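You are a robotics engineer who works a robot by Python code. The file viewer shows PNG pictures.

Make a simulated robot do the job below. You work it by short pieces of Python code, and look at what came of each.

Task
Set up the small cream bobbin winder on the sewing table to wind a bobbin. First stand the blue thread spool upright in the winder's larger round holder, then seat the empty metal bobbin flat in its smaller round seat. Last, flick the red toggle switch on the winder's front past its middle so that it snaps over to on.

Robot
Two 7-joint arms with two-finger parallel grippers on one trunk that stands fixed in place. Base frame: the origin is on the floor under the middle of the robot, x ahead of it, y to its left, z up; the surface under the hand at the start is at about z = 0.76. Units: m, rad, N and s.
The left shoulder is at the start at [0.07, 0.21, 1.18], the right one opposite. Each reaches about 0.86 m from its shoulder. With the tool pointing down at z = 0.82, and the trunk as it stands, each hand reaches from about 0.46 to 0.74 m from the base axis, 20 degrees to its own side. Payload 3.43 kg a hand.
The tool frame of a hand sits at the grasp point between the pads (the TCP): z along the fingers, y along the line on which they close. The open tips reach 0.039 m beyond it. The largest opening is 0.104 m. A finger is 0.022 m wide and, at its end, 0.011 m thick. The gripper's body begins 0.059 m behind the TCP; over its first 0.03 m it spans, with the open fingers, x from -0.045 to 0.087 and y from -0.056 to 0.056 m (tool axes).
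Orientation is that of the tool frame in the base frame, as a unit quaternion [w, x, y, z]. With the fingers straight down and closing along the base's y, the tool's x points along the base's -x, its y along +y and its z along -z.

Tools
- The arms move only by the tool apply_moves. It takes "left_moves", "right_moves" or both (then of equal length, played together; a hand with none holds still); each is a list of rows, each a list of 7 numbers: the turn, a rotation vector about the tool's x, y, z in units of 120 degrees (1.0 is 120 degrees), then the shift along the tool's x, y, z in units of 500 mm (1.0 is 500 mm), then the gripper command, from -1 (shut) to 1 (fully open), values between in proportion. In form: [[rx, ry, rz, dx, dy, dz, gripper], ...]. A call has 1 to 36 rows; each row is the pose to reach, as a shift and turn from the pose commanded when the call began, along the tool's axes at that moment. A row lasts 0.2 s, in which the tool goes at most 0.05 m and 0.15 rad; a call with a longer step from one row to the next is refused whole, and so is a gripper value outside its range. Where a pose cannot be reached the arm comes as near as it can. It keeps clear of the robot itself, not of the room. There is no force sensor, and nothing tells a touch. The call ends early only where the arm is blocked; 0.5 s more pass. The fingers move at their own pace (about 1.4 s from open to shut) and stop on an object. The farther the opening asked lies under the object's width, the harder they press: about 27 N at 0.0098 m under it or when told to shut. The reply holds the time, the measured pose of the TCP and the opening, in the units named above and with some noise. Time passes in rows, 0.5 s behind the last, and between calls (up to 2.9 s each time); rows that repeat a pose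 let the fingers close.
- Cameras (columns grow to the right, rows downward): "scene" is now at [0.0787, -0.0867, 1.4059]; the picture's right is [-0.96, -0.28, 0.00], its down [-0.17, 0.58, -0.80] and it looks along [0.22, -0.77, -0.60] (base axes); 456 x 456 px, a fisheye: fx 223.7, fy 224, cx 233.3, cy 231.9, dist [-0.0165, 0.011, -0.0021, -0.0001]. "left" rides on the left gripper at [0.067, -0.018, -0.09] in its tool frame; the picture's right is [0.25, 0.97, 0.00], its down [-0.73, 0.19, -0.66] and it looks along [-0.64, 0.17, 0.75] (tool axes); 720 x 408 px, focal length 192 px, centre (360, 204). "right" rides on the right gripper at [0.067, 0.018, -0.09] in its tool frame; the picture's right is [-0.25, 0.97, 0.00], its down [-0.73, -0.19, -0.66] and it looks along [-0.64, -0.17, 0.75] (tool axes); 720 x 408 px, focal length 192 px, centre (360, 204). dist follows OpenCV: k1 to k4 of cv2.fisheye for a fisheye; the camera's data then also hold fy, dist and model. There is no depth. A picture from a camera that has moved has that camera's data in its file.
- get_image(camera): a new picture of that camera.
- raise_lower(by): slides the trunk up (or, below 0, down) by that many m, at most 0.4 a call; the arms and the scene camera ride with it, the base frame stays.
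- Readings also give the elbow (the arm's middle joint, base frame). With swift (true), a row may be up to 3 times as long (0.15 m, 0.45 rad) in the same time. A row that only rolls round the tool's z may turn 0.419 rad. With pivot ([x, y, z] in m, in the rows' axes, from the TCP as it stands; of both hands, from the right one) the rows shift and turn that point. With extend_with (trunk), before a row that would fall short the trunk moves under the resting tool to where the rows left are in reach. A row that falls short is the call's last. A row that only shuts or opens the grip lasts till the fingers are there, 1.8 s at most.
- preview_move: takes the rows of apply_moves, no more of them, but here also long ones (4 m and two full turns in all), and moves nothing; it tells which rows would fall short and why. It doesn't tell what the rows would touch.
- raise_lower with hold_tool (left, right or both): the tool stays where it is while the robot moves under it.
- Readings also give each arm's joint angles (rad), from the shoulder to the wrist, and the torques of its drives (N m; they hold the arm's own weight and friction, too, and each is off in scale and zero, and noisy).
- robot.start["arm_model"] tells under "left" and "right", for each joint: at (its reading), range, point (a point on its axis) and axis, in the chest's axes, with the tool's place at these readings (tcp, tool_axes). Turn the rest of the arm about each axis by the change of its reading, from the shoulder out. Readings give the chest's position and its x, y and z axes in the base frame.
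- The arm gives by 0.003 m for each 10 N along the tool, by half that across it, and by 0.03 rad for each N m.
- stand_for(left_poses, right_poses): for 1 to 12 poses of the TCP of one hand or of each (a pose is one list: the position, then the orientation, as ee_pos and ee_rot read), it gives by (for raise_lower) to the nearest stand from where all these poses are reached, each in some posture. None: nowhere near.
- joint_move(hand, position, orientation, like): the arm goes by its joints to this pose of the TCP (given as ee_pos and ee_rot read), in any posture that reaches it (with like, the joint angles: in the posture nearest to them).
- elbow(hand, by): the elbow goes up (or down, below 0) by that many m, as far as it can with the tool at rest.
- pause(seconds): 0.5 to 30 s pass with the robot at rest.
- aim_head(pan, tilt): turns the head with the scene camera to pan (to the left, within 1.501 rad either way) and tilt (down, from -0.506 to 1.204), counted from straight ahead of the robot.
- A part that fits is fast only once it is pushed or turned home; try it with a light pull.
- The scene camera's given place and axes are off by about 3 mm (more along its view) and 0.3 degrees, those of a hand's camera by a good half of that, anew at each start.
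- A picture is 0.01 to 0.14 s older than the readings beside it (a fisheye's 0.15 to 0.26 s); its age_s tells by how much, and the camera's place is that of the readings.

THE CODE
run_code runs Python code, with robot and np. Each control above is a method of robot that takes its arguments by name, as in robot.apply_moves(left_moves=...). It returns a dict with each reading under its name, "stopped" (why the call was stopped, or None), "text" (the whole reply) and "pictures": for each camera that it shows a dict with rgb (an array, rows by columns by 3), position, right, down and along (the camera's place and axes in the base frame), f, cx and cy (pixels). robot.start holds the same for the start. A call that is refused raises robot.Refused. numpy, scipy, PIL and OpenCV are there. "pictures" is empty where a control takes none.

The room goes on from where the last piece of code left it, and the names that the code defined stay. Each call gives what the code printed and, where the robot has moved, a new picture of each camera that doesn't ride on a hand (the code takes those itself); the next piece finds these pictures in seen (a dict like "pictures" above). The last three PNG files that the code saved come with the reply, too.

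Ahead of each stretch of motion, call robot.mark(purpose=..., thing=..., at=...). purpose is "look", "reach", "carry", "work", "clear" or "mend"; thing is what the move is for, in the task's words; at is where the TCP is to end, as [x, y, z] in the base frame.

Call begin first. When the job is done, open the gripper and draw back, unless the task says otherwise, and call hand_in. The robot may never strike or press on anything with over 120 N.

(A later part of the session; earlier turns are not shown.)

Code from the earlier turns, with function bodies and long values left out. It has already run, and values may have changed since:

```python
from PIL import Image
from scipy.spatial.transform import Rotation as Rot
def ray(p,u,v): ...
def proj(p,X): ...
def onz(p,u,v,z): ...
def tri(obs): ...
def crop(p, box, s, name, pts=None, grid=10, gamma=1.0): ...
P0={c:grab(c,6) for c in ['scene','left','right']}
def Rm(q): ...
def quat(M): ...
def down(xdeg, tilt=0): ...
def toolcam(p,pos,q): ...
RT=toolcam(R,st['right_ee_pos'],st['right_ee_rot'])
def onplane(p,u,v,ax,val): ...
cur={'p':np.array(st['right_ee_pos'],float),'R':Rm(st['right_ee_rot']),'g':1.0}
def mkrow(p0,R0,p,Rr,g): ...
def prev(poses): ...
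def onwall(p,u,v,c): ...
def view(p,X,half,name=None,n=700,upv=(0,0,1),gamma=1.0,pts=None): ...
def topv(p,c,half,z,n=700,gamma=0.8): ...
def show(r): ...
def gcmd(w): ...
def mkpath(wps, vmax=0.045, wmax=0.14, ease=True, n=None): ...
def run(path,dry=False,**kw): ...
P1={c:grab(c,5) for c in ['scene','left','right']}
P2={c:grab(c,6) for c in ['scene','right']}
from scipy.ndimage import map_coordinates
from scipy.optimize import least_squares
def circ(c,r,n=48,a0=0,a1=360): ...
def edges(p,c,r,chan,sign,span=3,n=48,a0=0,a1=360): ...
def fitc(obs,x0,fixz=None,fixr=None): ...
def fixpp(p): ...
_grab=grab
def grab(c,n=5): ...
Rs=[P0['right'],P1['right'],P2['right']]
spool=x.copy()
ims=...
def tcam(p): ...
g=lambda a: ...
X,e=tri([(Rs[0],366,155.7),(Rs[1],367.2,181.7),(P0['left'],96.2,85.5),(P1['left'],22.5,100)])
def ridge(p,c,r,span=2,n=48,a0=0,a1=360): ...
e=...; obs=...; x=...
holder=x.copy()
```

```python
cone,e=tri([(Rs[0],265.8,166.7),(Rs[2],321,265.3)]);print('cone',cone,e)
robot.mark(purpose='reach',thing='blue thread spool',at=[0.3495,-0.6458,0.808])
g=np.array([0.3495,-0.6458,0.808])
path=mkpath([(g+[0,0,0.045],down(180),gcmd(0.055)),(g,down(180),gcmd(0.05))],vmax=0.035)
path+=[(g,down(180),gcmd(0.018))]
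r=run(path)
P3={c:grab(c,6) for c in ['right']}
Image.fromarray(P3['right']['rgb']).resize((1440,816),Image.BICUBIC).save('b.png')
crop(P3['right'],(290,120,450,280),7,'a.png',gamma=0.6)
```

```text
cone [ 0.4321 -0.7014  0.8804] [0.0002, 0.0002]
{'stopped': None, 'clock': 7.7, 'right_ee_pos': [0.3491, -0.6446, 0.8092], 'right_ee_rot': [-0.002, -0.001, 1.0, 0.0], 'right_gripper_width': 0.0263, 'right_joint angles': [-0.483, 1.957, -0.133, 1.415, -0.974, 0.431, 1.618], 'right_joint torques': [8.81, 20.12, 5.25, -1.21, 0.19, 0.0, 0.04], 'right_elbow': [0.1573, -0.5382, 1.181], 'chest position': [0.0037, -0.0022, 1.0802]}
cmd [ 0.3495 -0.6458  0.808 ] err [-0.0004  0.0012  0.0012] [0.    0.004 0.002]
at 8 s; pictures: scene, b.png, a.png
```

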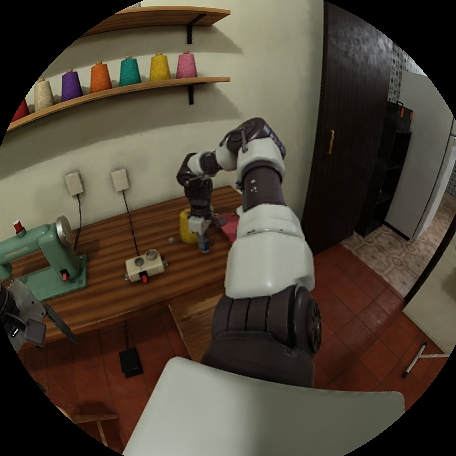

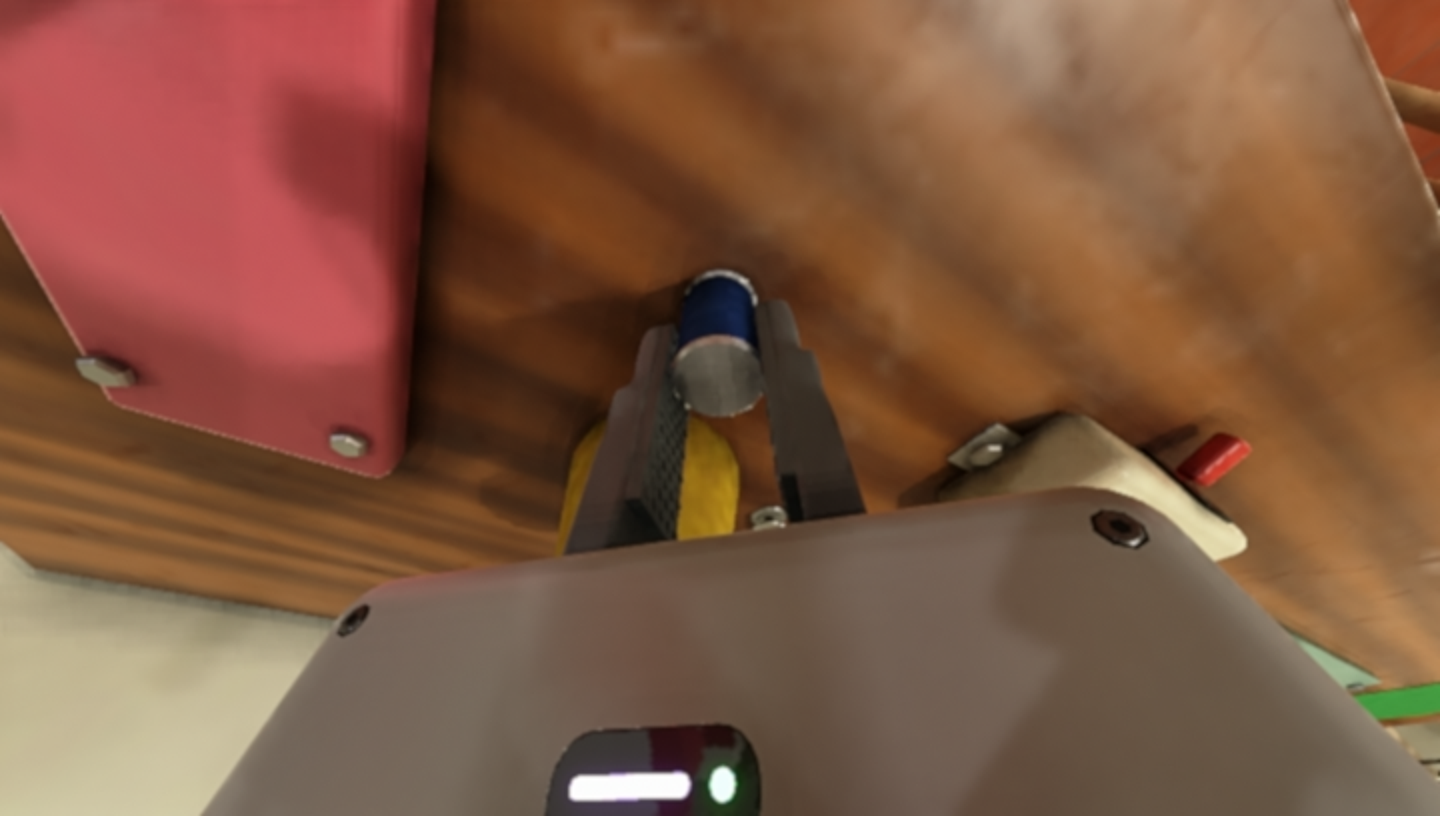

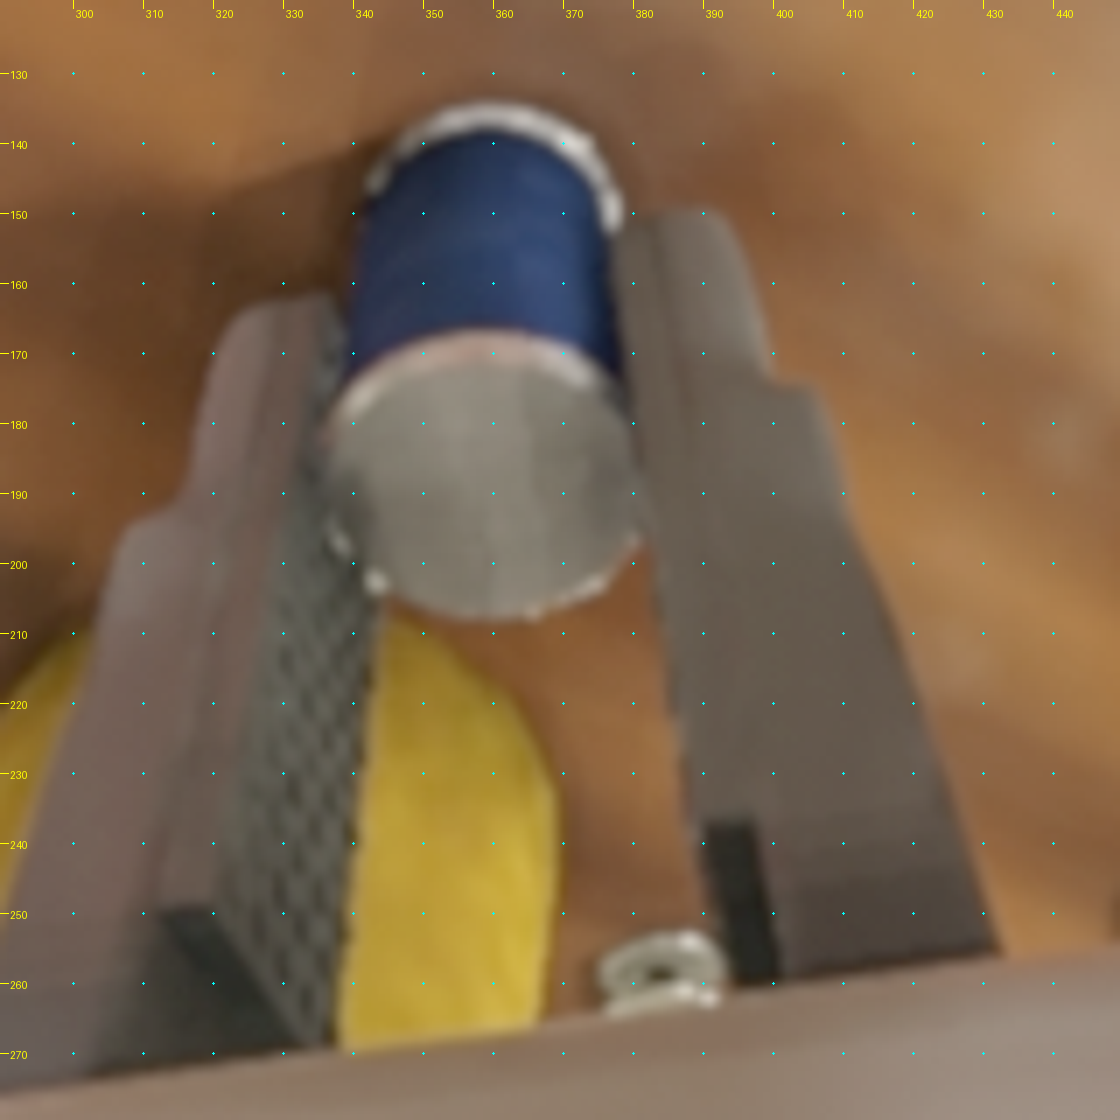

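```python
R3=P3['right']
def intool(p):
    t=dict(p); t['position']=np.array([0.067,0.018,-0.09]); t['right']=np.array([-0.2538,0.9673,0]);t['down']=np.array([-0.7292,-0.1913,-0.657]);t['along']=np.array([-0.6355,-0.1667,0.7539]); return t
T3=intool(R3)
print(tcam(R3)[0])
top=np.array([(359,208),(345,204.5),(338,198),(336,190),(375,203.5),(380.5,197),(359,170.5),(348,173.5),(370,173.3)])
print('top in tool',fitc([(T3,top)],[0,0,0.005,0.015],fixr=0.015), fitc([(T3,top)],[0,0,0.005,0.015],fixz=0.0055))
bot=np.array([(359.5,134),(350,136),(343,142.5),(369,136),(376,142),(378.7,149)])
print('bottom in tool',fitc([(T3,bot)],[0,0,0.05,0.015],fixr=0.015),fitc([(T3,bot)],[0,0,0.05,0.015],fixz=0.0535))
print('tips',onplane(T3,337,161.5,0,0.0105),onplane(T3,377.5,152,0,0.0105),onplane(T3,320.5,249,0,0.0105),onplane(T3,389.5,237,0,0.0105))
T0=intool(Rs[0]);T2=intool(Rs[2])
print('open',[onplane(T0,u,v,0,0.0105) for u,v in [(289.5,165),(433.3,128),(249,237),(485,192)]])
print('.06',[onplane(T2,u,v,0,0.0105) for u,v in [(314.5,163),(402,141),(285.5,244),(432.5,217)]])
Image.fromarray(view(R3,[0.472,-0.437,0.775],0.04,n=800,gamma=0.7)).save('a.png')
```

```text
[ 0.3491 -0.6447  0.8088]
top in tool (array([-0.0057, -0.0013,  0.0085,  0.015 ]), 0.27552590772981733) (array([-0.0035, -0.0007,  0.0055,  0.0145]), 0.27552801719309644)
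bottom in tool (array([0.0013, 0.0008, 0.0475, 0.015 ]), 0.10409512833531312) (array([-0.0016,  0.0001,  0.0535,  0.0157]), 0.10409508096123238)
tips [ 0.0105 -0.0122  0.0238] [0.0105 0.015  0.0235] [ 0.0105 -0.0125 -0.0454] [ 0.0105  0.0146 -0.045 ]
open [array([ 0.0105, -0.0507,  0.0364]), array([0.0105, 0.0537, 0.0384]), array([ 0.0105, -0.0515, -0.0315]), array([ 0.0105,  0.0537, -0.0309])]
.06 [array([ 0.0105, -0.0294,  0.0296]), array([0.0105, 0.0317, 0.0306]), array([ 0.0105, -0.0295, -0.0398]), array([ 0.0105,  0.0316, -0.039 ])]
at 8 s; pictures: a.png
```

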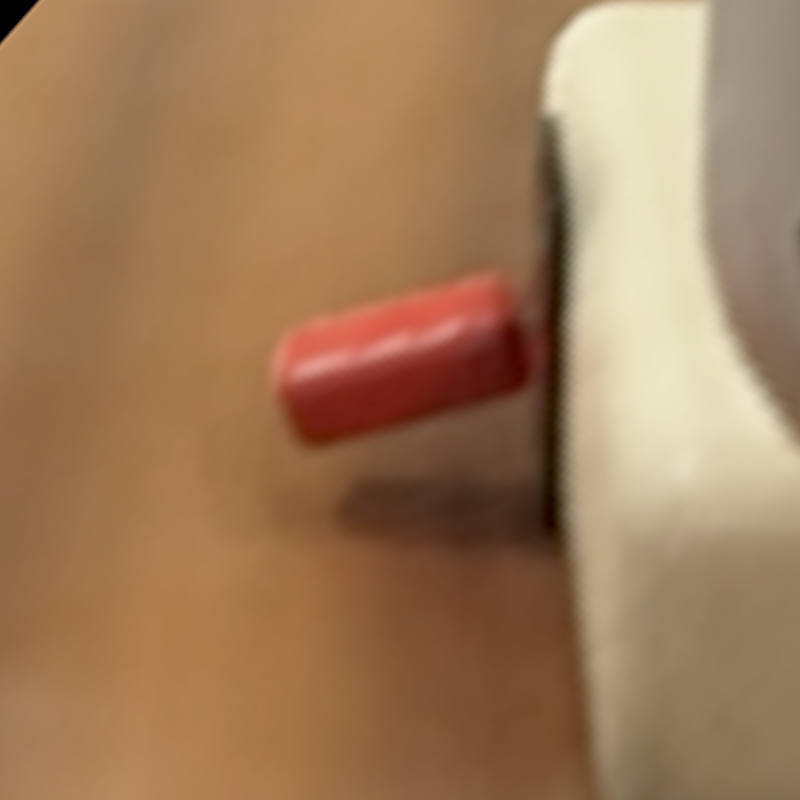

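```python
gs=cur['g']
hxy=np.array([0.4905,-0.515,0.0])
Rh=down(280)
hov=hxy-Rh@np.array([-0.002,0,0])+[0,0,0.883]
robot.mark(purpose='carry',thing='blue thread spool',at=[float(hov[0]),float(hov[1]),0.856])
p0=cur['p'].copy()
wps=[(p0+[0,0.002,0.03],down(183),gs),(p0+[0.012,0.022,0.072],down(198),gs),(p0+[0.055,0.066,0.095],down(230),gs),(hov+[-0.022,-0.016,0.017],down(264),gs),(hov,Rh,gs)]
path=mkpath(wps)
run(path,dry=True)
r=run(path)
P4={c:grab(c,6) for c in ['right','left','scene']}
R4=P4['right']
print(tcam(R4)[0])
crop(R4,(290,100,450,260),7,'a.png',gamma=0.7)
Image.fromarray(np.hstack([view(P4[c],[0.49,-0.515,0.83],0.06,n=700,gamma=0.7) for c in ['left','scene']])).save('b.png')
```

```text
14 every row is in reach
{'stopped': None, 'clock': 11.0, 'right_ee_pos': [0.4893, -0.5153, 0.884], 'right_ee_rot': [0.0, 0.766, -0.642, 0.0], 'right_gripper_width': 0.0263, 'right_joint angles': [-0.721, 2.41, 0.03, 1.482, -0.717, 0.658, 0.391], 'right_joint torques': [14.23, 11.14, 3.72, -2.3, 0.22, -0.06, 0.05], 'right_elbow': [0.2676, -0.4476, 1.2601], 'chest position': [0.0038, -0.0024, 1.081]}
cmd [ 0.4908 -0.517   0.883 ] err [-0.0015  0.0017  0.001 ] [0.     0.     0.0012]
[ 0.4891 -0.5167  0.8837]
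at 11 s; pictures: scene, a.png, b.png
```

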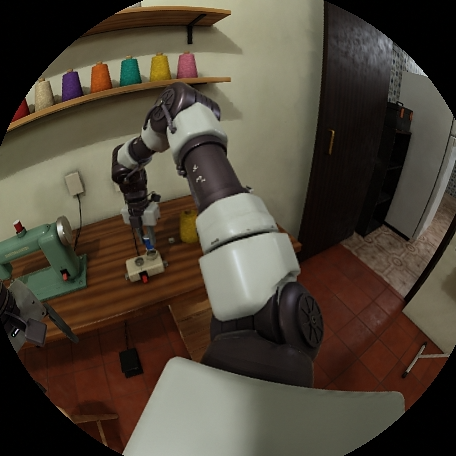

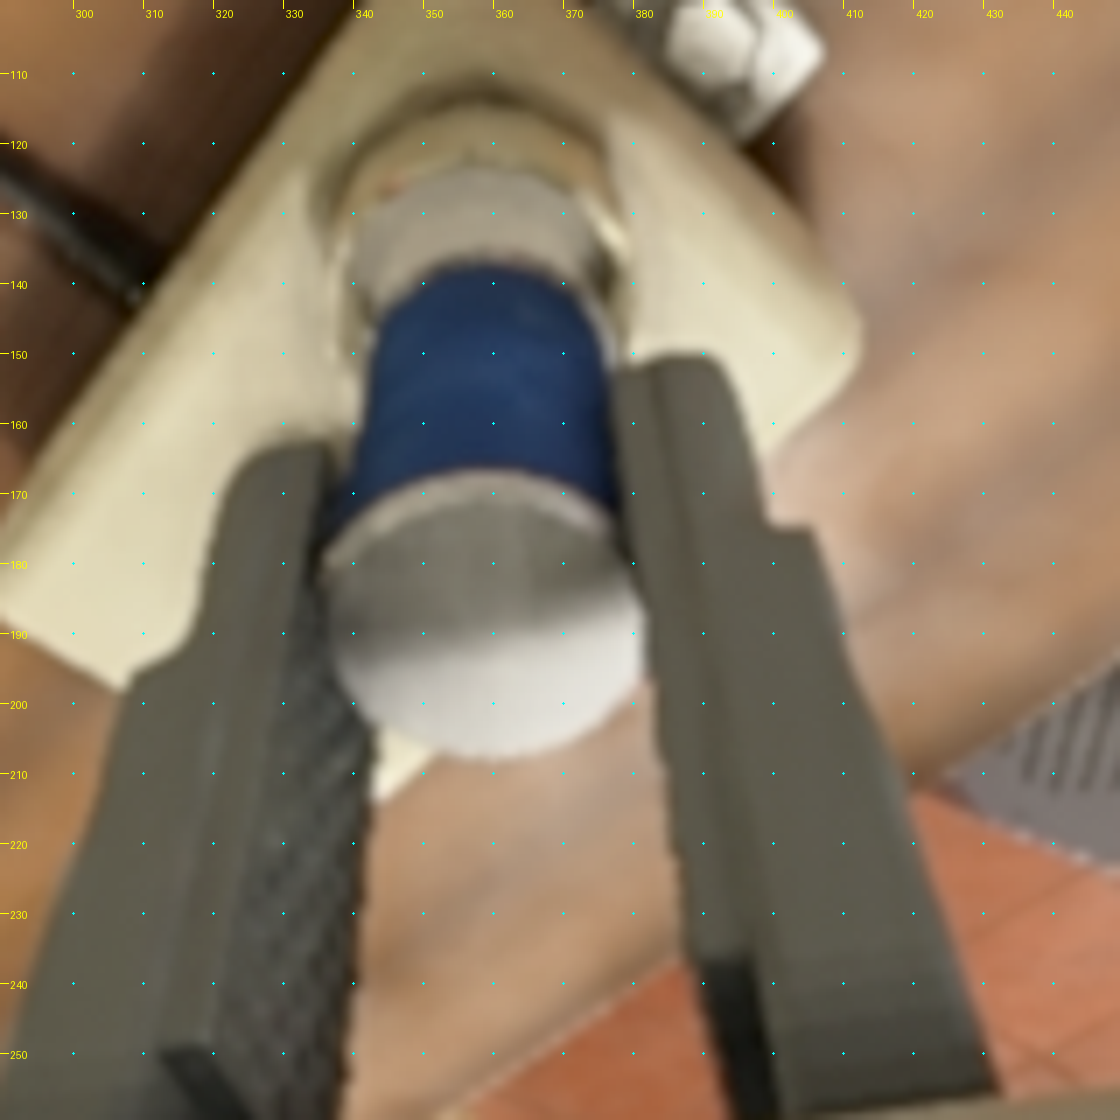

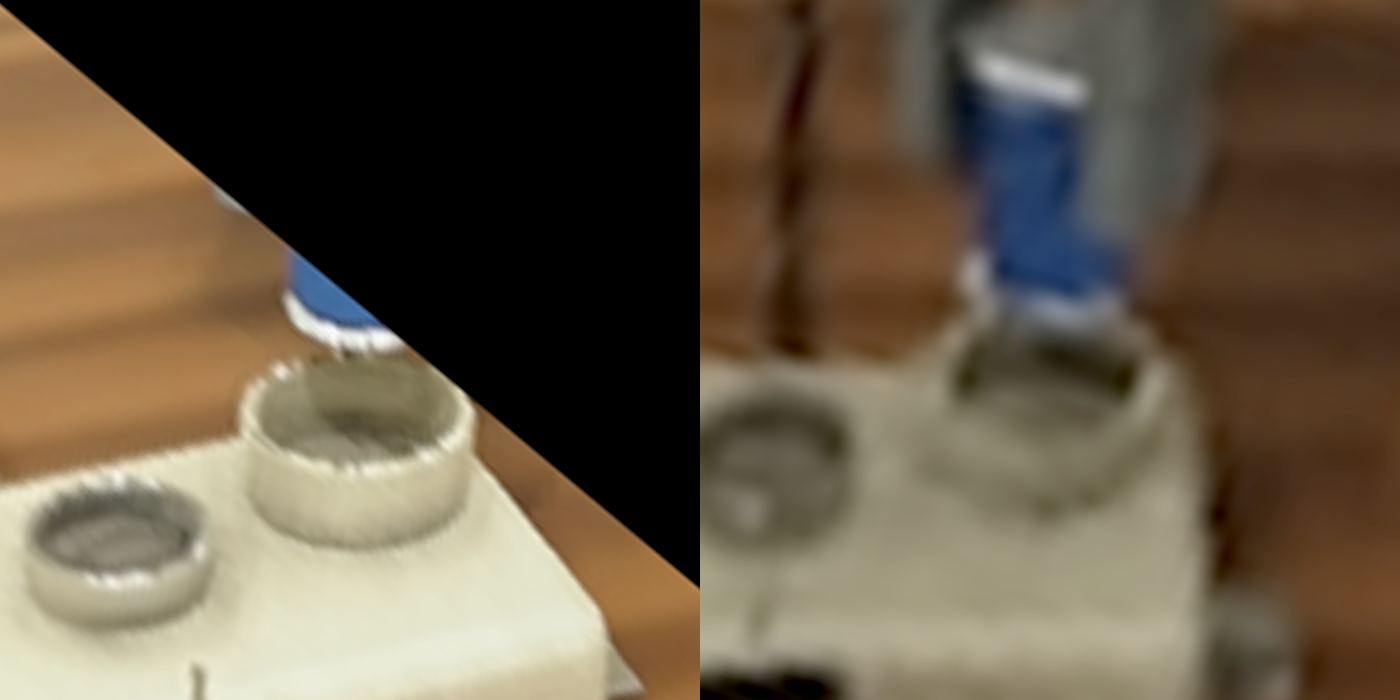

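```python
T4=intool(R4)
inner=np.array([(339.3,137),(342,130),(349,124.8),(357,123),(366,124.5),(373,129.5),(376.7,136)])
for z in (0.064,0.0665,0.069): print(fitc([(T4,inner)],[0,0,z,0.017],fixz=z),fitc([(T4,inner)],[0,0,z,0.017],fixz=z,fixr=0.0175))
base=np.array([(357,114),(345,118),(338,125),(369,117),(375,123)])
print('base',fitc([(T4,base)],[0,0,0.083,0.02],fixz=0.083,fixr=0.02))
pts=np.vstack([circ([-0.0016,0.0001,0.0535],0.0155),circ([-0.0016,0,0.0665],0.0175),circ([-0.0016,0,0.083],0.02)])
crop(R4,(325,105,395,165),16,'a.png',gamma=0.9,pts=proj(T4,pts),grid=0)
L4=P4['left']
E=ridge(L4,[0.4895,-0.5162,0.8172],0.019); print('holder by left',fitc([(L4,E)],holder,fixz=0.8172))
a=np.degrees(np.arctan2(*(L4['position'][:2]-holder[:2])[::-1]))
E=edges(L4,[0.4895,-0.5155,0.830],0.015,lambda a:a[...,2],-1,span=4,n=12,a0=a-70,a1=a+30)
for z in (0.828,0.830,0.832): print('spool foot by left',fitc([(L4,E)],[0.4895,-0.5155,z,0.015],fixz=z,fixr=0.015))
Image.fromarray(view(L4,[0.49,-0.515,0.82],0.035,n=900,gamma=0.8,pts=np.vstack([circ([0.4895,-0.5162,0.8172],0.019),circ([0.4895,-0.5162,0.83],0.015),circ([0.4895,-0.5162,0.802],0.02)]))).save('b.png')
```

```text
(array([ 0.0025, -0.0002,  0.064 ,  0.0163]), 0.18849027005763896) (array([ 0.0012, -0.0007,  0.064 ,  0.0175]), 0.4907565099612533)
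(array([ 0.0015, -0.0005,  0.0665,  0.0166]), 0.1884903966312015) (array([ 0.0004, -0.0009,  0.0665,  0.0175]), 0.40248819517297924)
(array([ 0.0004, -0.0008,  0.069 ,  0.0168]), 0.18849051741297201) (array([-0.0003, -0.0011,  0.069 ,  0.0175]), 0.31668687427234177)
base (array([ 0.0001, -0.0015,  0.083 ,  0.02  ]), 0.1734630811487732)
holder by left (array([ 0.4891, -0.5159,  0.8172,  0.0191]), 0.30220246300679926)
spool foot by left (array([ 0.4872, -0.5149,  0.828 ,  0.015 ]), 0.44851374407523065)
spool foot by left (array([ 0.4859, -0.512 ,  0.83  ,  0.015 ]), 0.4461803627031232)
spool foot by left (array([ 0.4846, -0.5091,  0.832 ,  0.015 ]), 0.4439239233924918)
at 11 s; pictures: a.png, b.png
```

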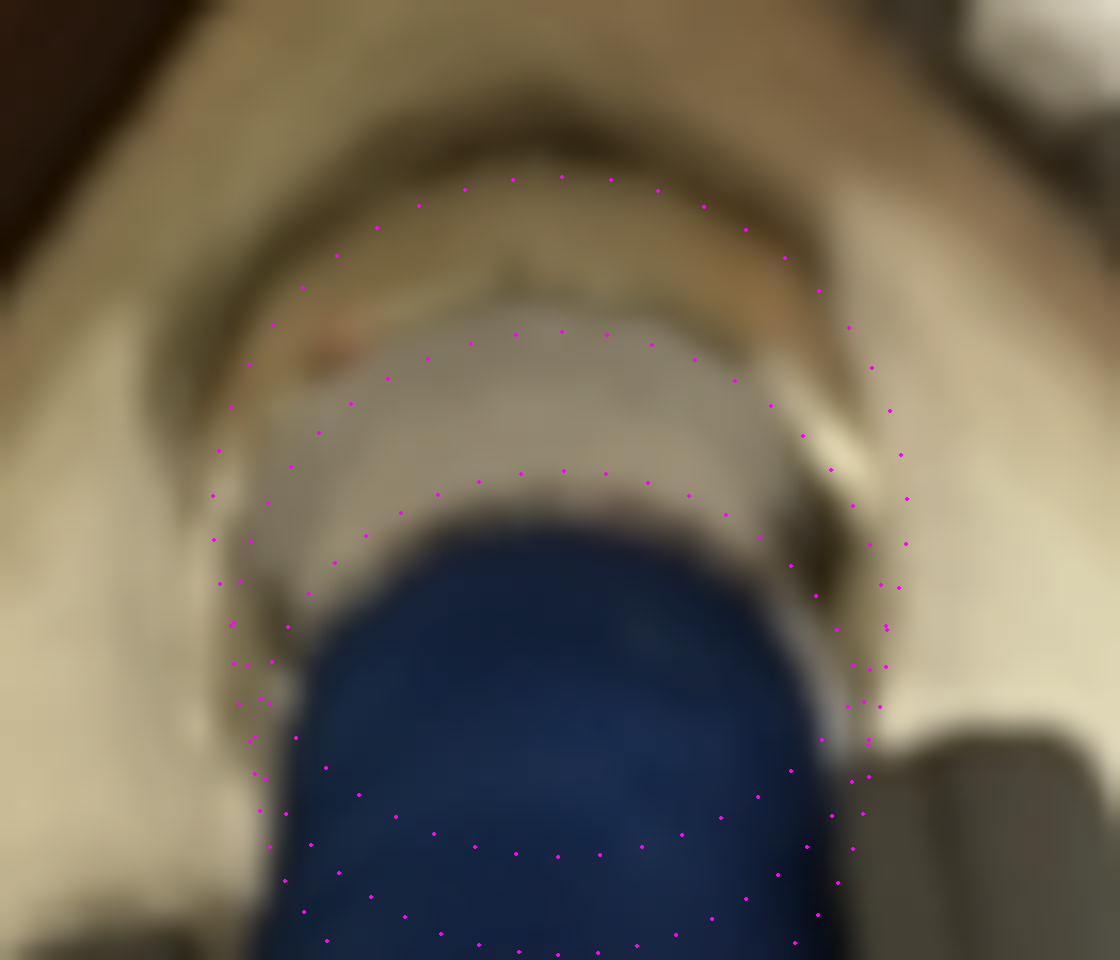

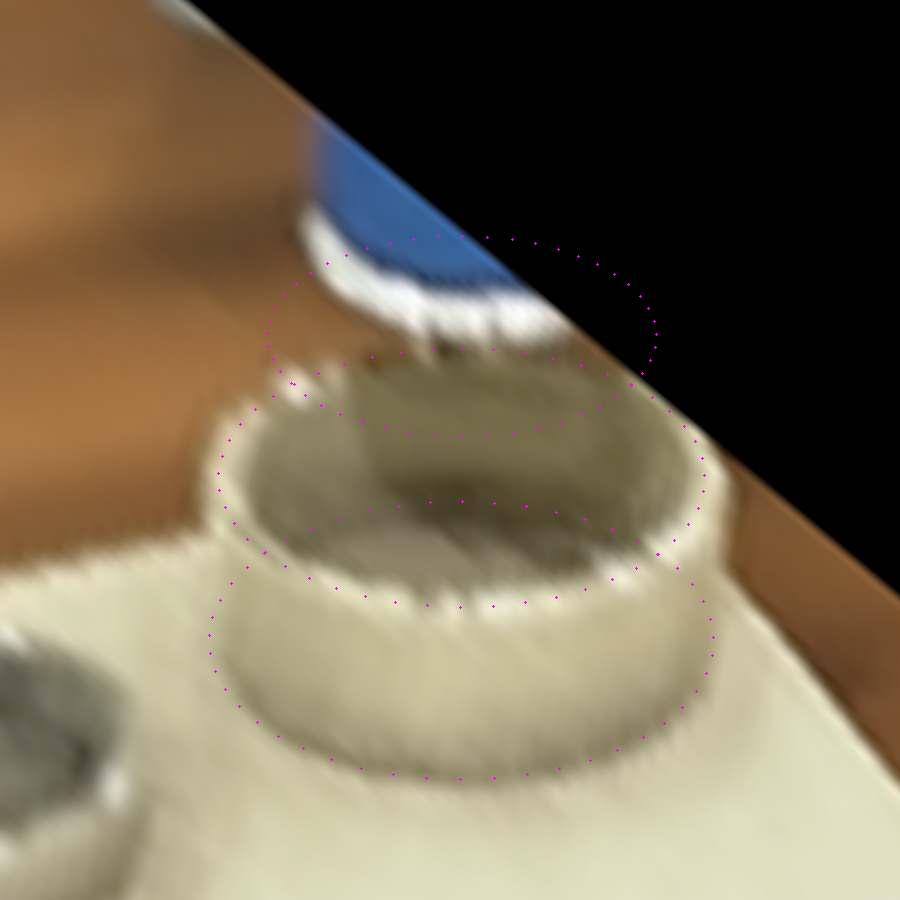

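```python
t=cur['p']+[0.0018,0.0016,0]; t[2]=0.8487
robot.mark(purpose='carry',thing='blue thread spool',at=[float(v) for v in t])
path=[(np.r_[t[:2],z],Rh,gs) for z in (0.874,0.864,0.856,0.851,0.8487)]
r=run(path)
P5={c:grab(c,6) for c in ['right','left','scene']}
R5=P5['right'];L5=P5['left']
print(tcam(R5)[0])
crop(R5,(290,100,450,260),7,'a.png',gamma=0.7)
Image.fromarray(np.hstack([view(P5[c],[0.49,-0.515,0.825],0.04,n=800,gamma=0.8) for c in ['left','scene']])).save('b.png')
```

```text
{'stopped': None, 'clock': 12.2, 'right_ee_pos': [0.4912, -0.5147, 0.8492], 'right_ee_rot': [0.0, 0.766, -0.642, 0.0], 'right_gripper_width': 0.0263, 'right_joint angles': [-0.801, 2.389, 0.059, 1.482, -0.677, 0.599, 0.417], 'right_joint torques': [13.72, 10.33, 4.15, -2.2, 0.29, -0.08, 0.04], 'right_elbow': [0.2798, -0.4533, 1.2418], 'chest position': [0.0038, -0.0023, 1.0809]}
cmd [ 0.4926 -0.5154  0.8487] err [-0.0014  0.0007  0.0005] [0.     0.     0.0012]
[ 0.4909 -0.5125  0.8495]
at 12 s; pictures: scene, a.png, b.png
```

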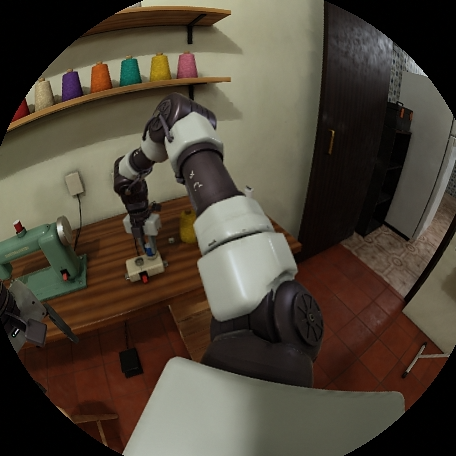

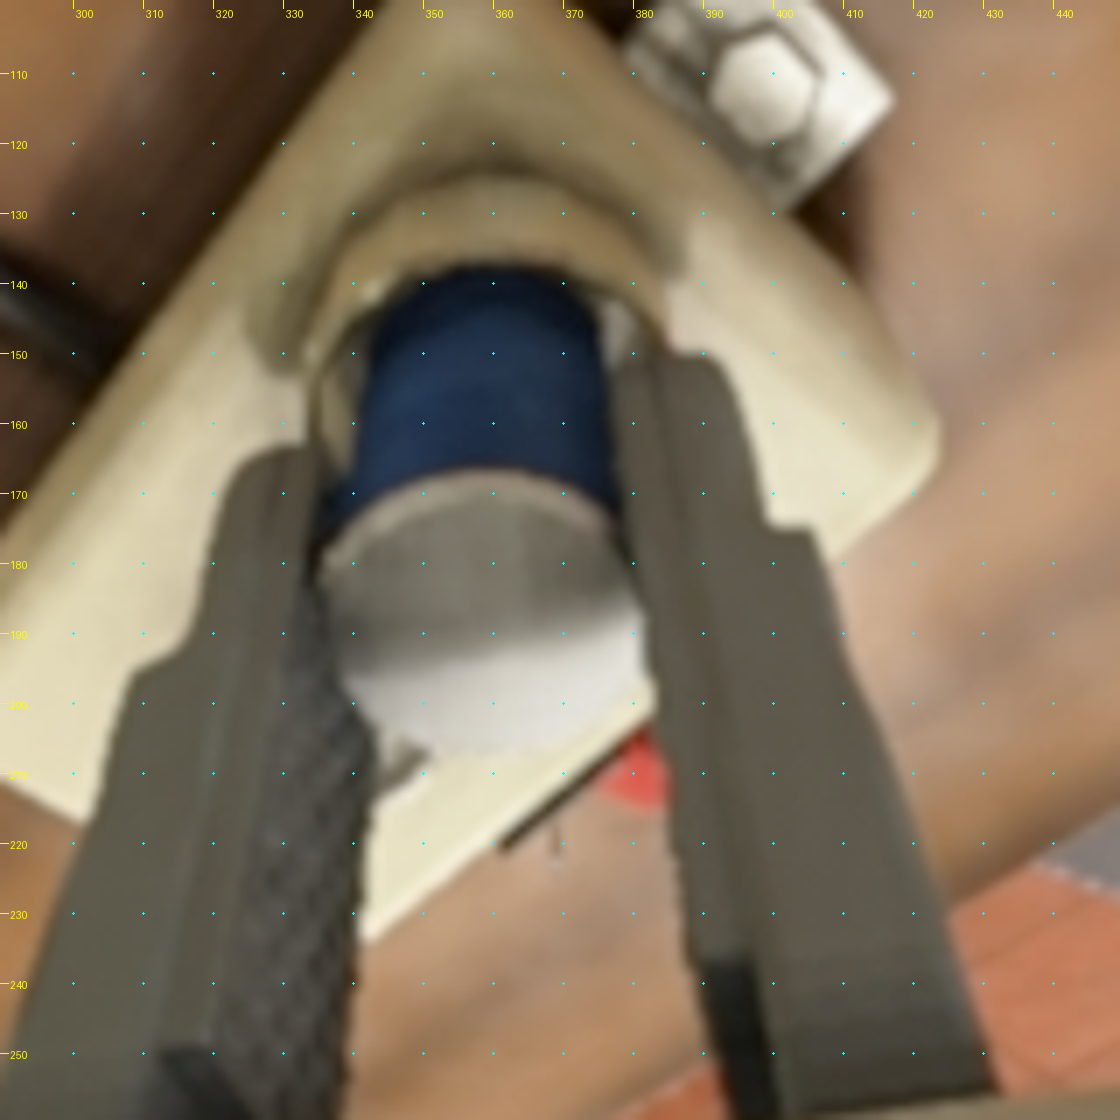

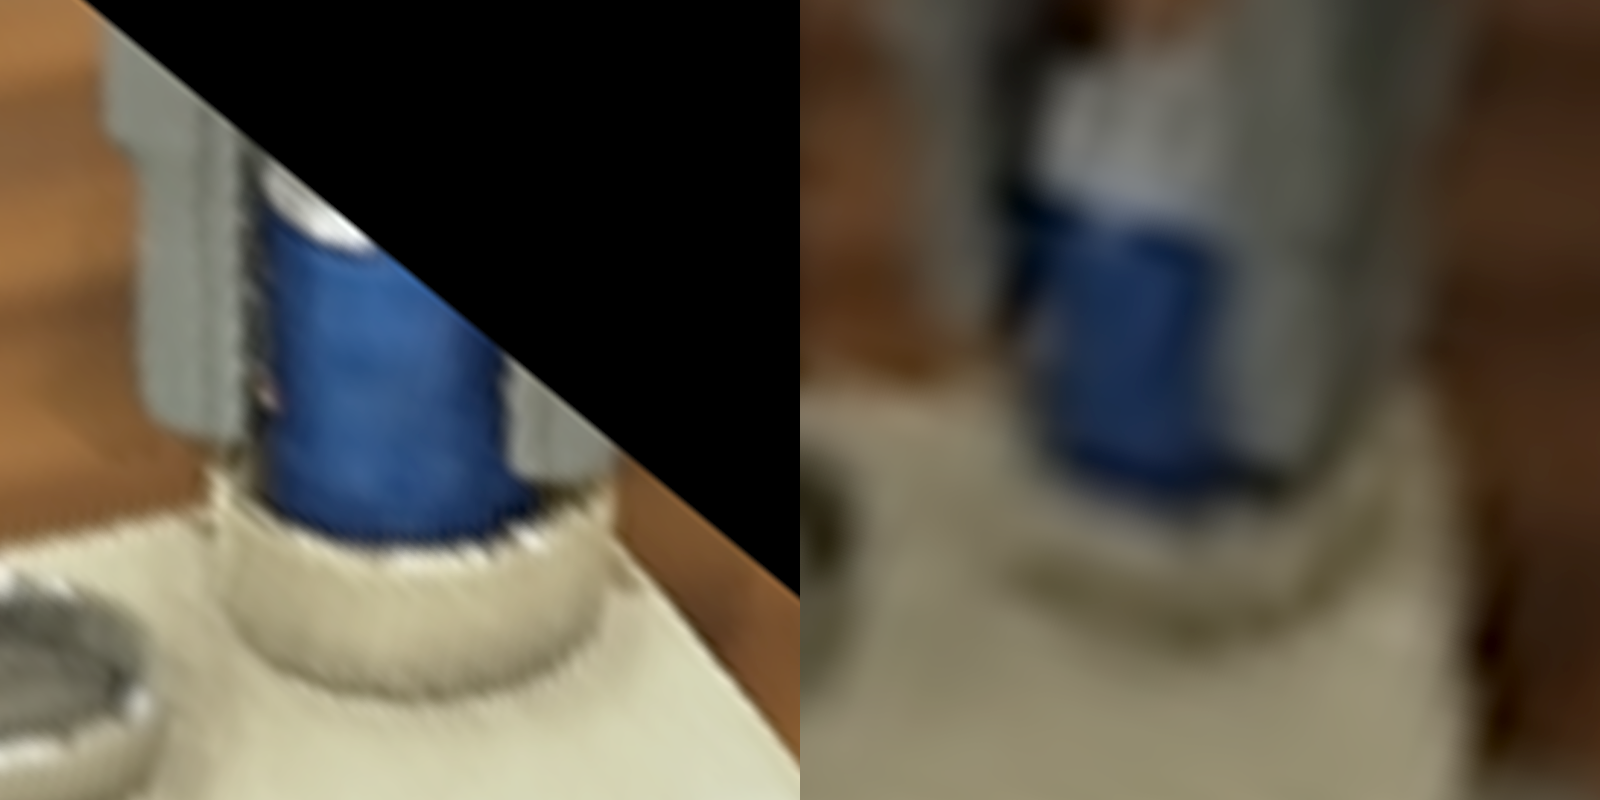

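```python
p0=cur['p'].copy()
robot.mark(purpose='clear',thing='blue thread spool',at=[float(p0[0]),float(p0[1]),0.90])
go=gcmd(0.044)
path=[(p0,Rh,go),(p0+[0,0,0.012],Rh,go),(p0+[0,0,0.035],Rh,go),(p0+[0,-0.001,0.055],down(283),go)]
r=run(path)
P6={c:grab(c,6) for c in ['right','left','scene']}
print(tcam(P6['right'])[0])
crop(P6['right'],(270,60,450,240),6,'a.png',gamma=0.7)
Image.fromarray(np.hstack([view(P6[c],[0.49,-0.515,0.825],0.04,n=800,gamma=0.8) for c in ['left','scene']])).save('b.png')
```

```text
{'stopped': None, 'clock': 14.0, 'right_ee_pos': [0.4914, -0.5163, 0.907], 'right_ee_rot': [-0.001, 0.783, -0.622, 0.0], 'right_gripper_width': 0.0437, 'right_joint angles': [-0.686, 2.421, 0.044, 1.457, -0.778, 0.702, 0.304], 'right_joint torques': [13.13, 12.58, 4.0, -2.84, 0.22, 0.07, 0.08], 'right_elbow': [0.2612, -0.4458, 1.2666], 'chest position': [0.0025, -0.0025, 1.0792]}
cmd [ 0.4926 -0.5164  0.9037] err [-0.0012  0.0001  0.0033] [ 0.0016 -0.0012  0.0013]
[ 0.4915 -0.5164  0.9052]
at 14 s; pictures: scene, a.png, b.png
```

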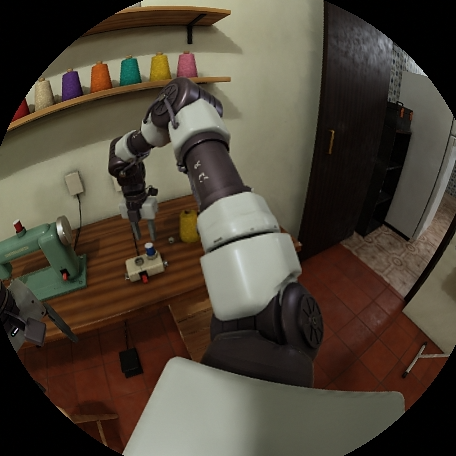

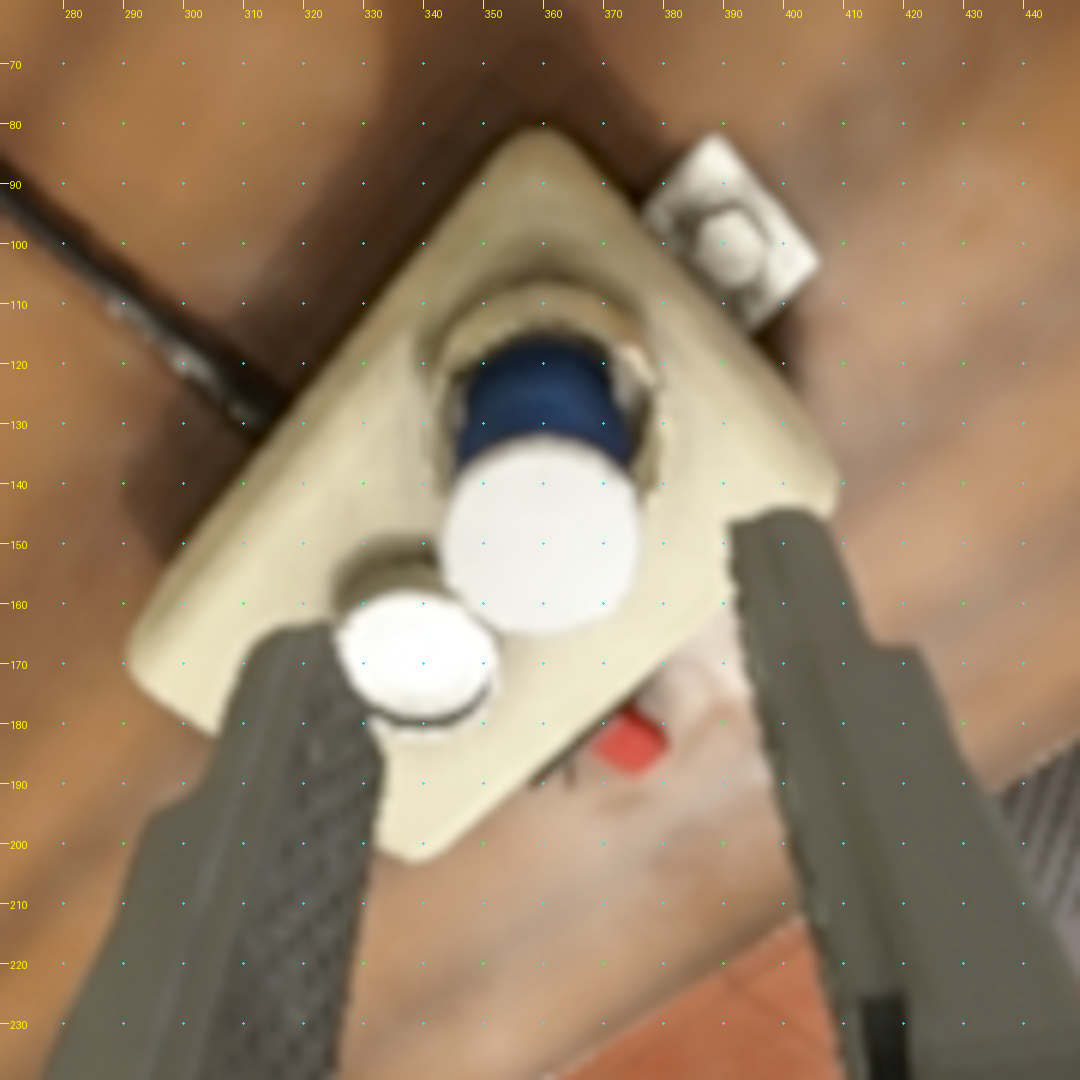

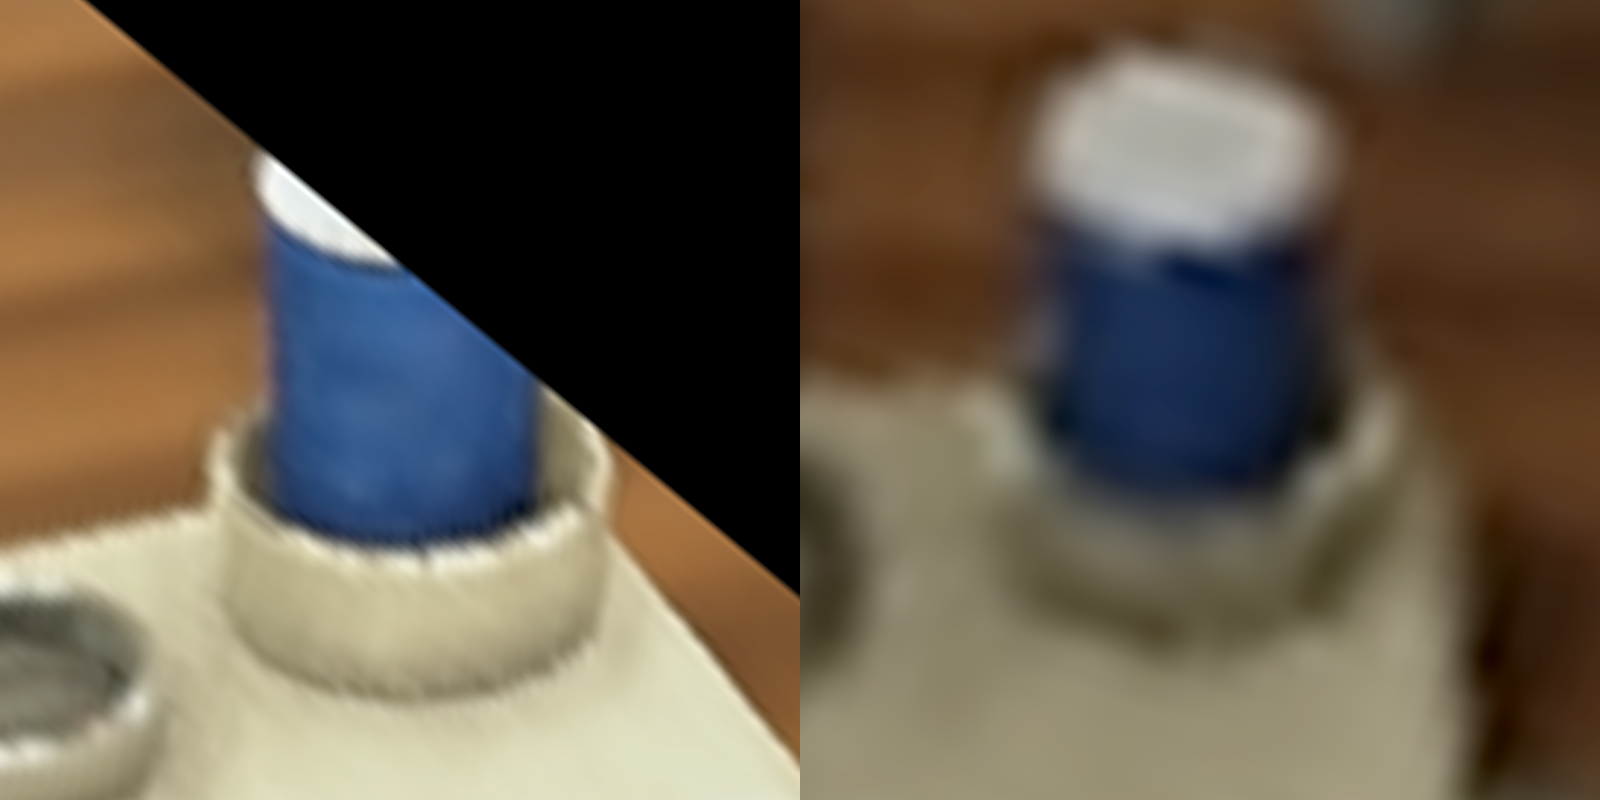

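```python
bxy=np.array([0.493,-0.648,0])
robot.mark(purpose='reach',thing='empty metal bobbin',at=[0.493,-0.648,0.79])
gb=gcmd(0.04)
p0=cur['p'].copy()
wps=[(np.array([0.498,-0.56,0.905]),down(315),go),(np.array([0.499,-0.615,0.89]),down(355),gb),(np.array([0.495,-0.642,0.865]),down(387),gb),(bxy+[0,0,0.845],down(399),gb)]
path=mkpath(wps,wmax=0.143)
q=run(path,dry=True)
if 'every row' in q['text']:
    r=run(path)
    P7={c:grab(c,6) for c in ['right','left','scene']}
    R7=P7['right']
    print(tcam(R7)[0])
    crop(R7,(290,90,450,250),7,'a.png',gamma=0.7)
    Image.fromarray(R7['rgb']).resize((1440,816),Image.BICUBIC).save('b.png')
    Image.fromarray(view(P7['scene'],[0.47,-0.66,0.85],0.15,n=900,gamma=0.7)).save('c.png')
```

```text
16 every row is in reach
{'stopped': None, 'clock': 17.6, 'right_ee_pos': [0.4931, -0.647, 0.8441], 'right_ee_rot': [-0.001, 0.943, 0.334, 0.001], 'right_gripper_width': 0.0409, 'right_joint angles': [-1.03, 2.423, -0.421, 0.986, 0.079, 0.979, -1.428], 'right_joint torques': [13.93, 10.5, 0.62, -3.87, 0.18, 0.06, 0.06], 'right_elbow': [0.3057, -0.454, 1.1873], 'chest position': [0.0036, -0.0035, 1.0789]}
cmd [ 0.493 -0.648  0.845] err [ 0.0001  0.001  -0.0009] [ 0.0026 -0.0012  0.0001]
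[ 0.4916 -0.6468  0.8454]
at 18 s; pictures: scene, a.png, b.png, c.png
```

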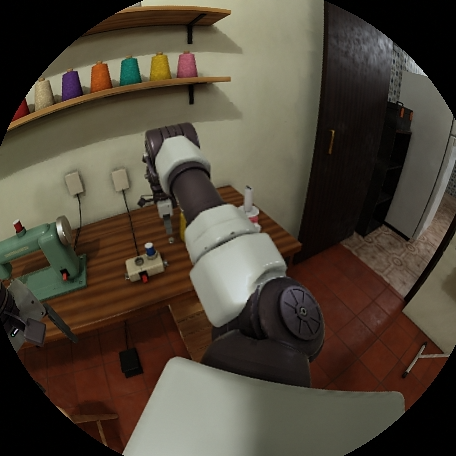

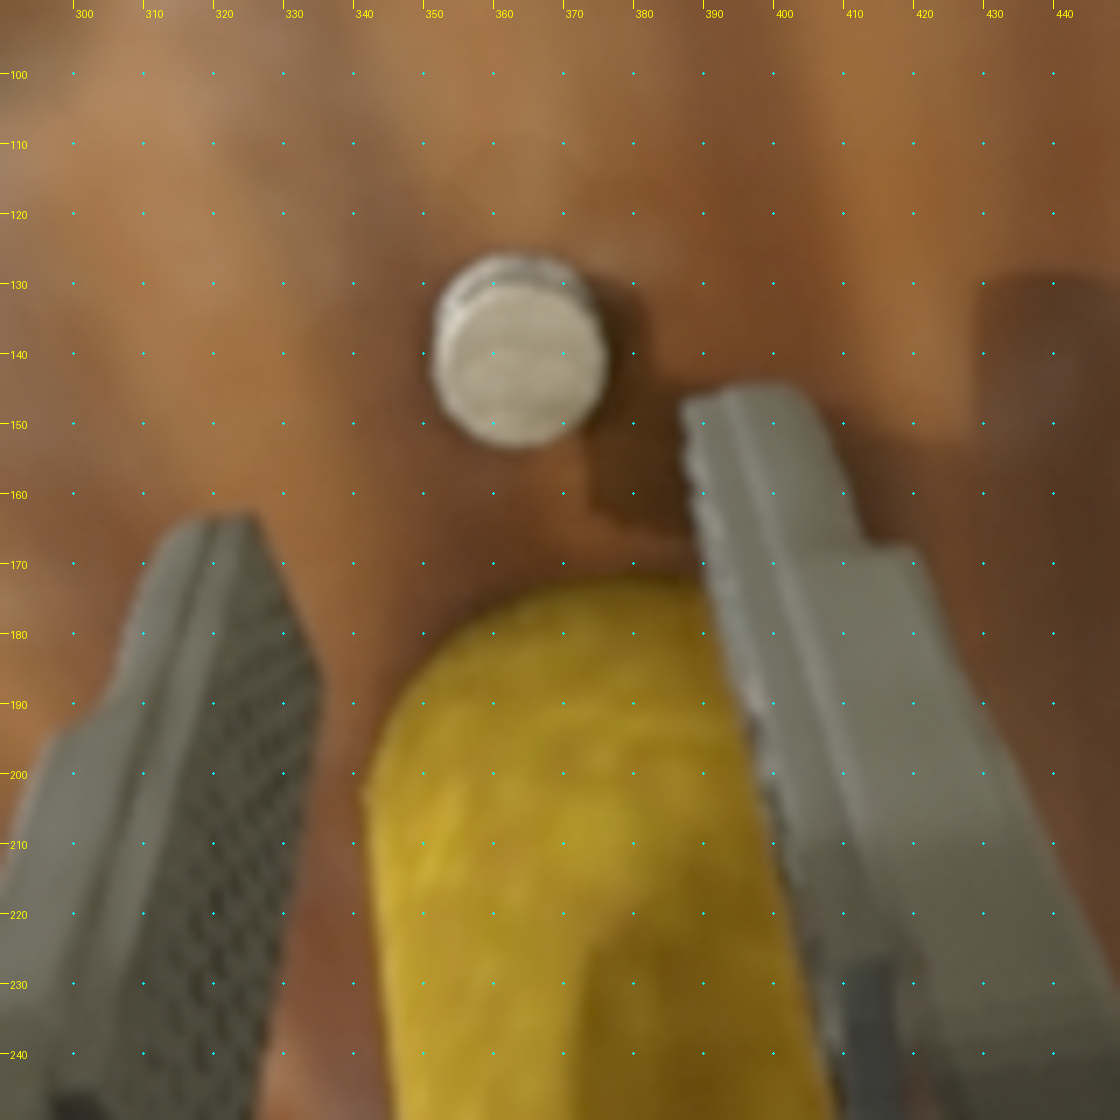

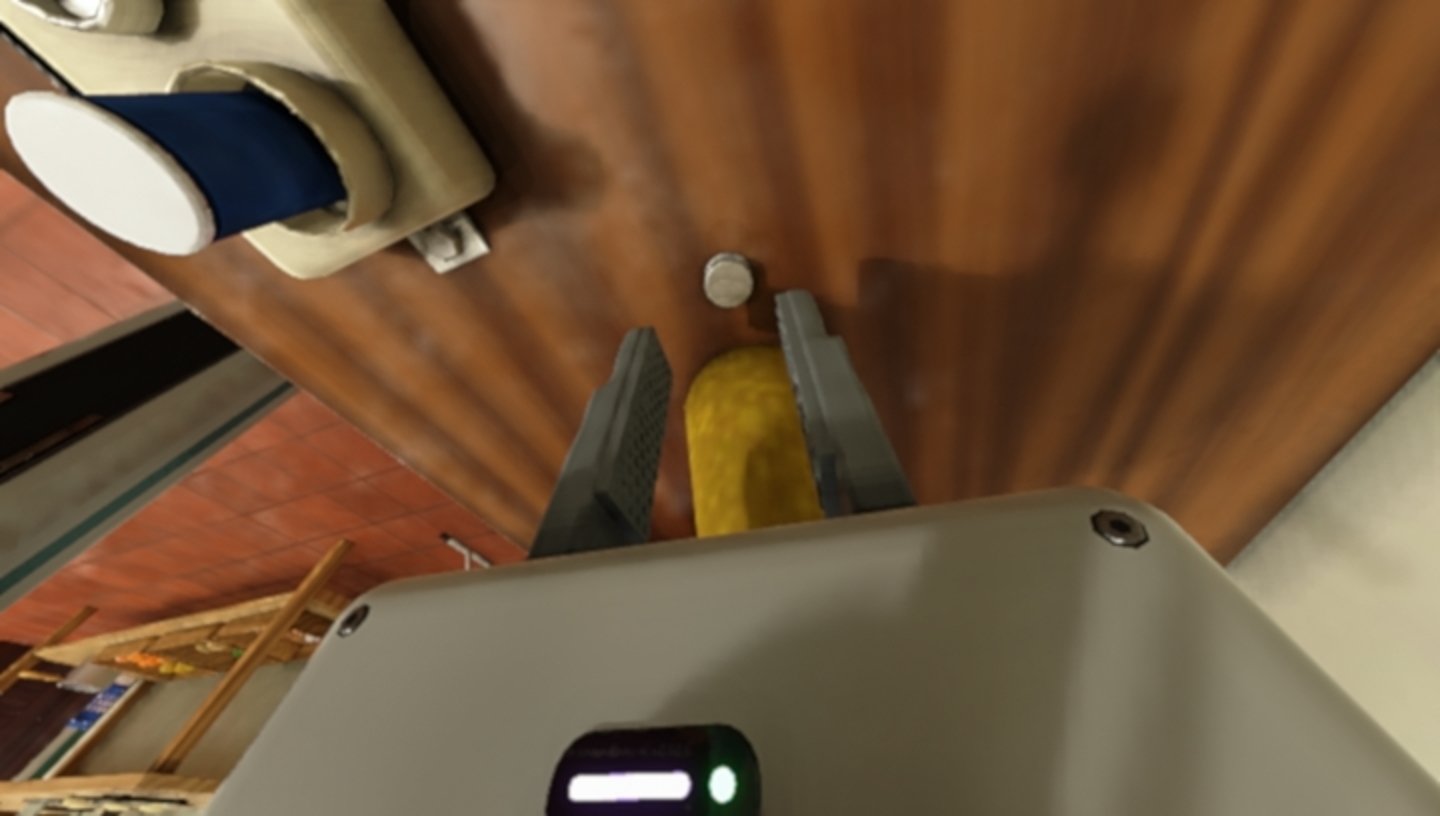

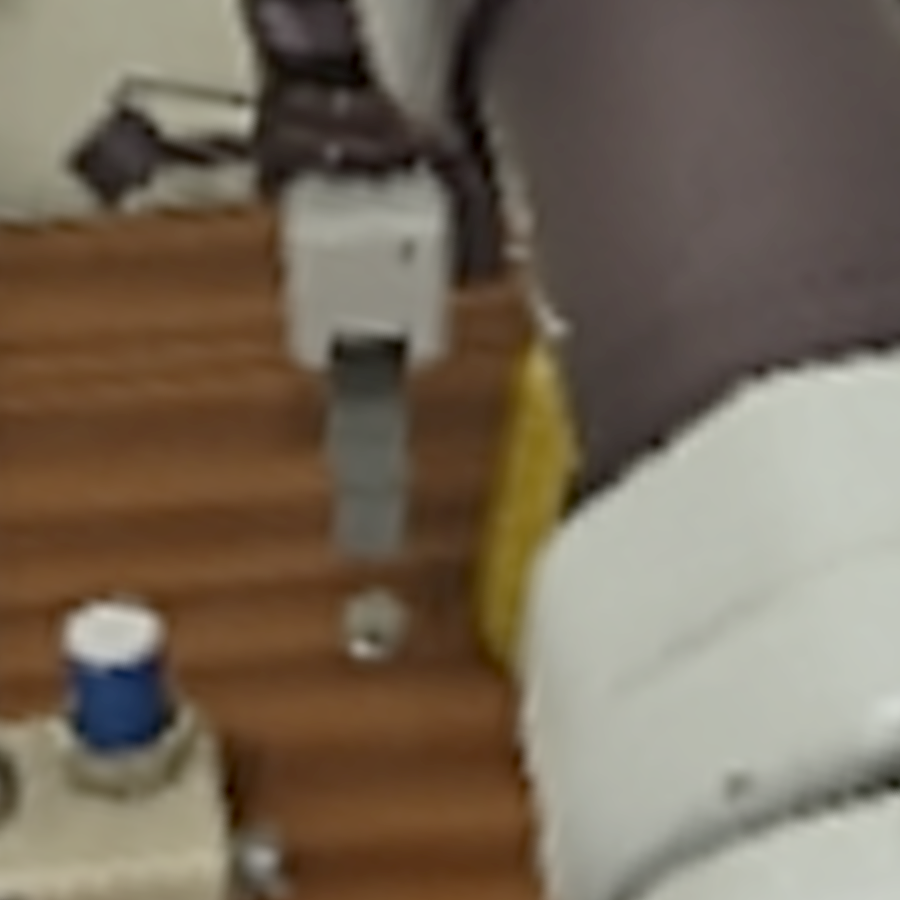

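```python
R6=P6['right']
RV=[P0['right'],P1['right'],P2['right'],R3,R4,R5,R6,R7]
def tile(p,X,hw,s,gamma=0.8,pts=None,c=None):
    u,v=np.round(proj(p,X)[0]).astype(int) if c is None else c
    crop(p,(u-hw,v-hw,u+hw,v+hw),s,'t.png',gamma=gamma,pts=pts); return np.array(Image.open('t.png'))
tab=[0.455,-0.535,0.765]
ts=[tile(p,tab,25,9) for p in RV]
Image.fromarray(np.vstack([np.hstack(ts[:4]),np.hstack(ts[4:])])).save('a.png')
b1=[0.365,-0.815,0.775]
ts=[tile(p,b1,20,11,c=c) for p,c in zip(RV[:4],[(218,126),(186,147),(224,175),(174,221)])]
ts2=[tile(p,b1,20,11,c=c) for p,c in zip(RV[:4],[(176,107),(131,125),(149,145),(52,185)])]
Image.fromarray(np.vstack([np.hstack(ts),np.hstack(ts2)])).save('b.png')
bb=[0.493,-0.648,0.77]
ts=[tile(p,bb,15,15) for p in (RV[0],RV[1],RV[2],RV[3],RV[7],P0['left'],P1['scene'],P6['scene'])]
Image.fromarray(np.vstack([np.hstack(ts[:4]),np.hstack(ts[4:])])).save('c.png')
```

```text
at 18 s; pictures: b.png, t.png, c.png
```

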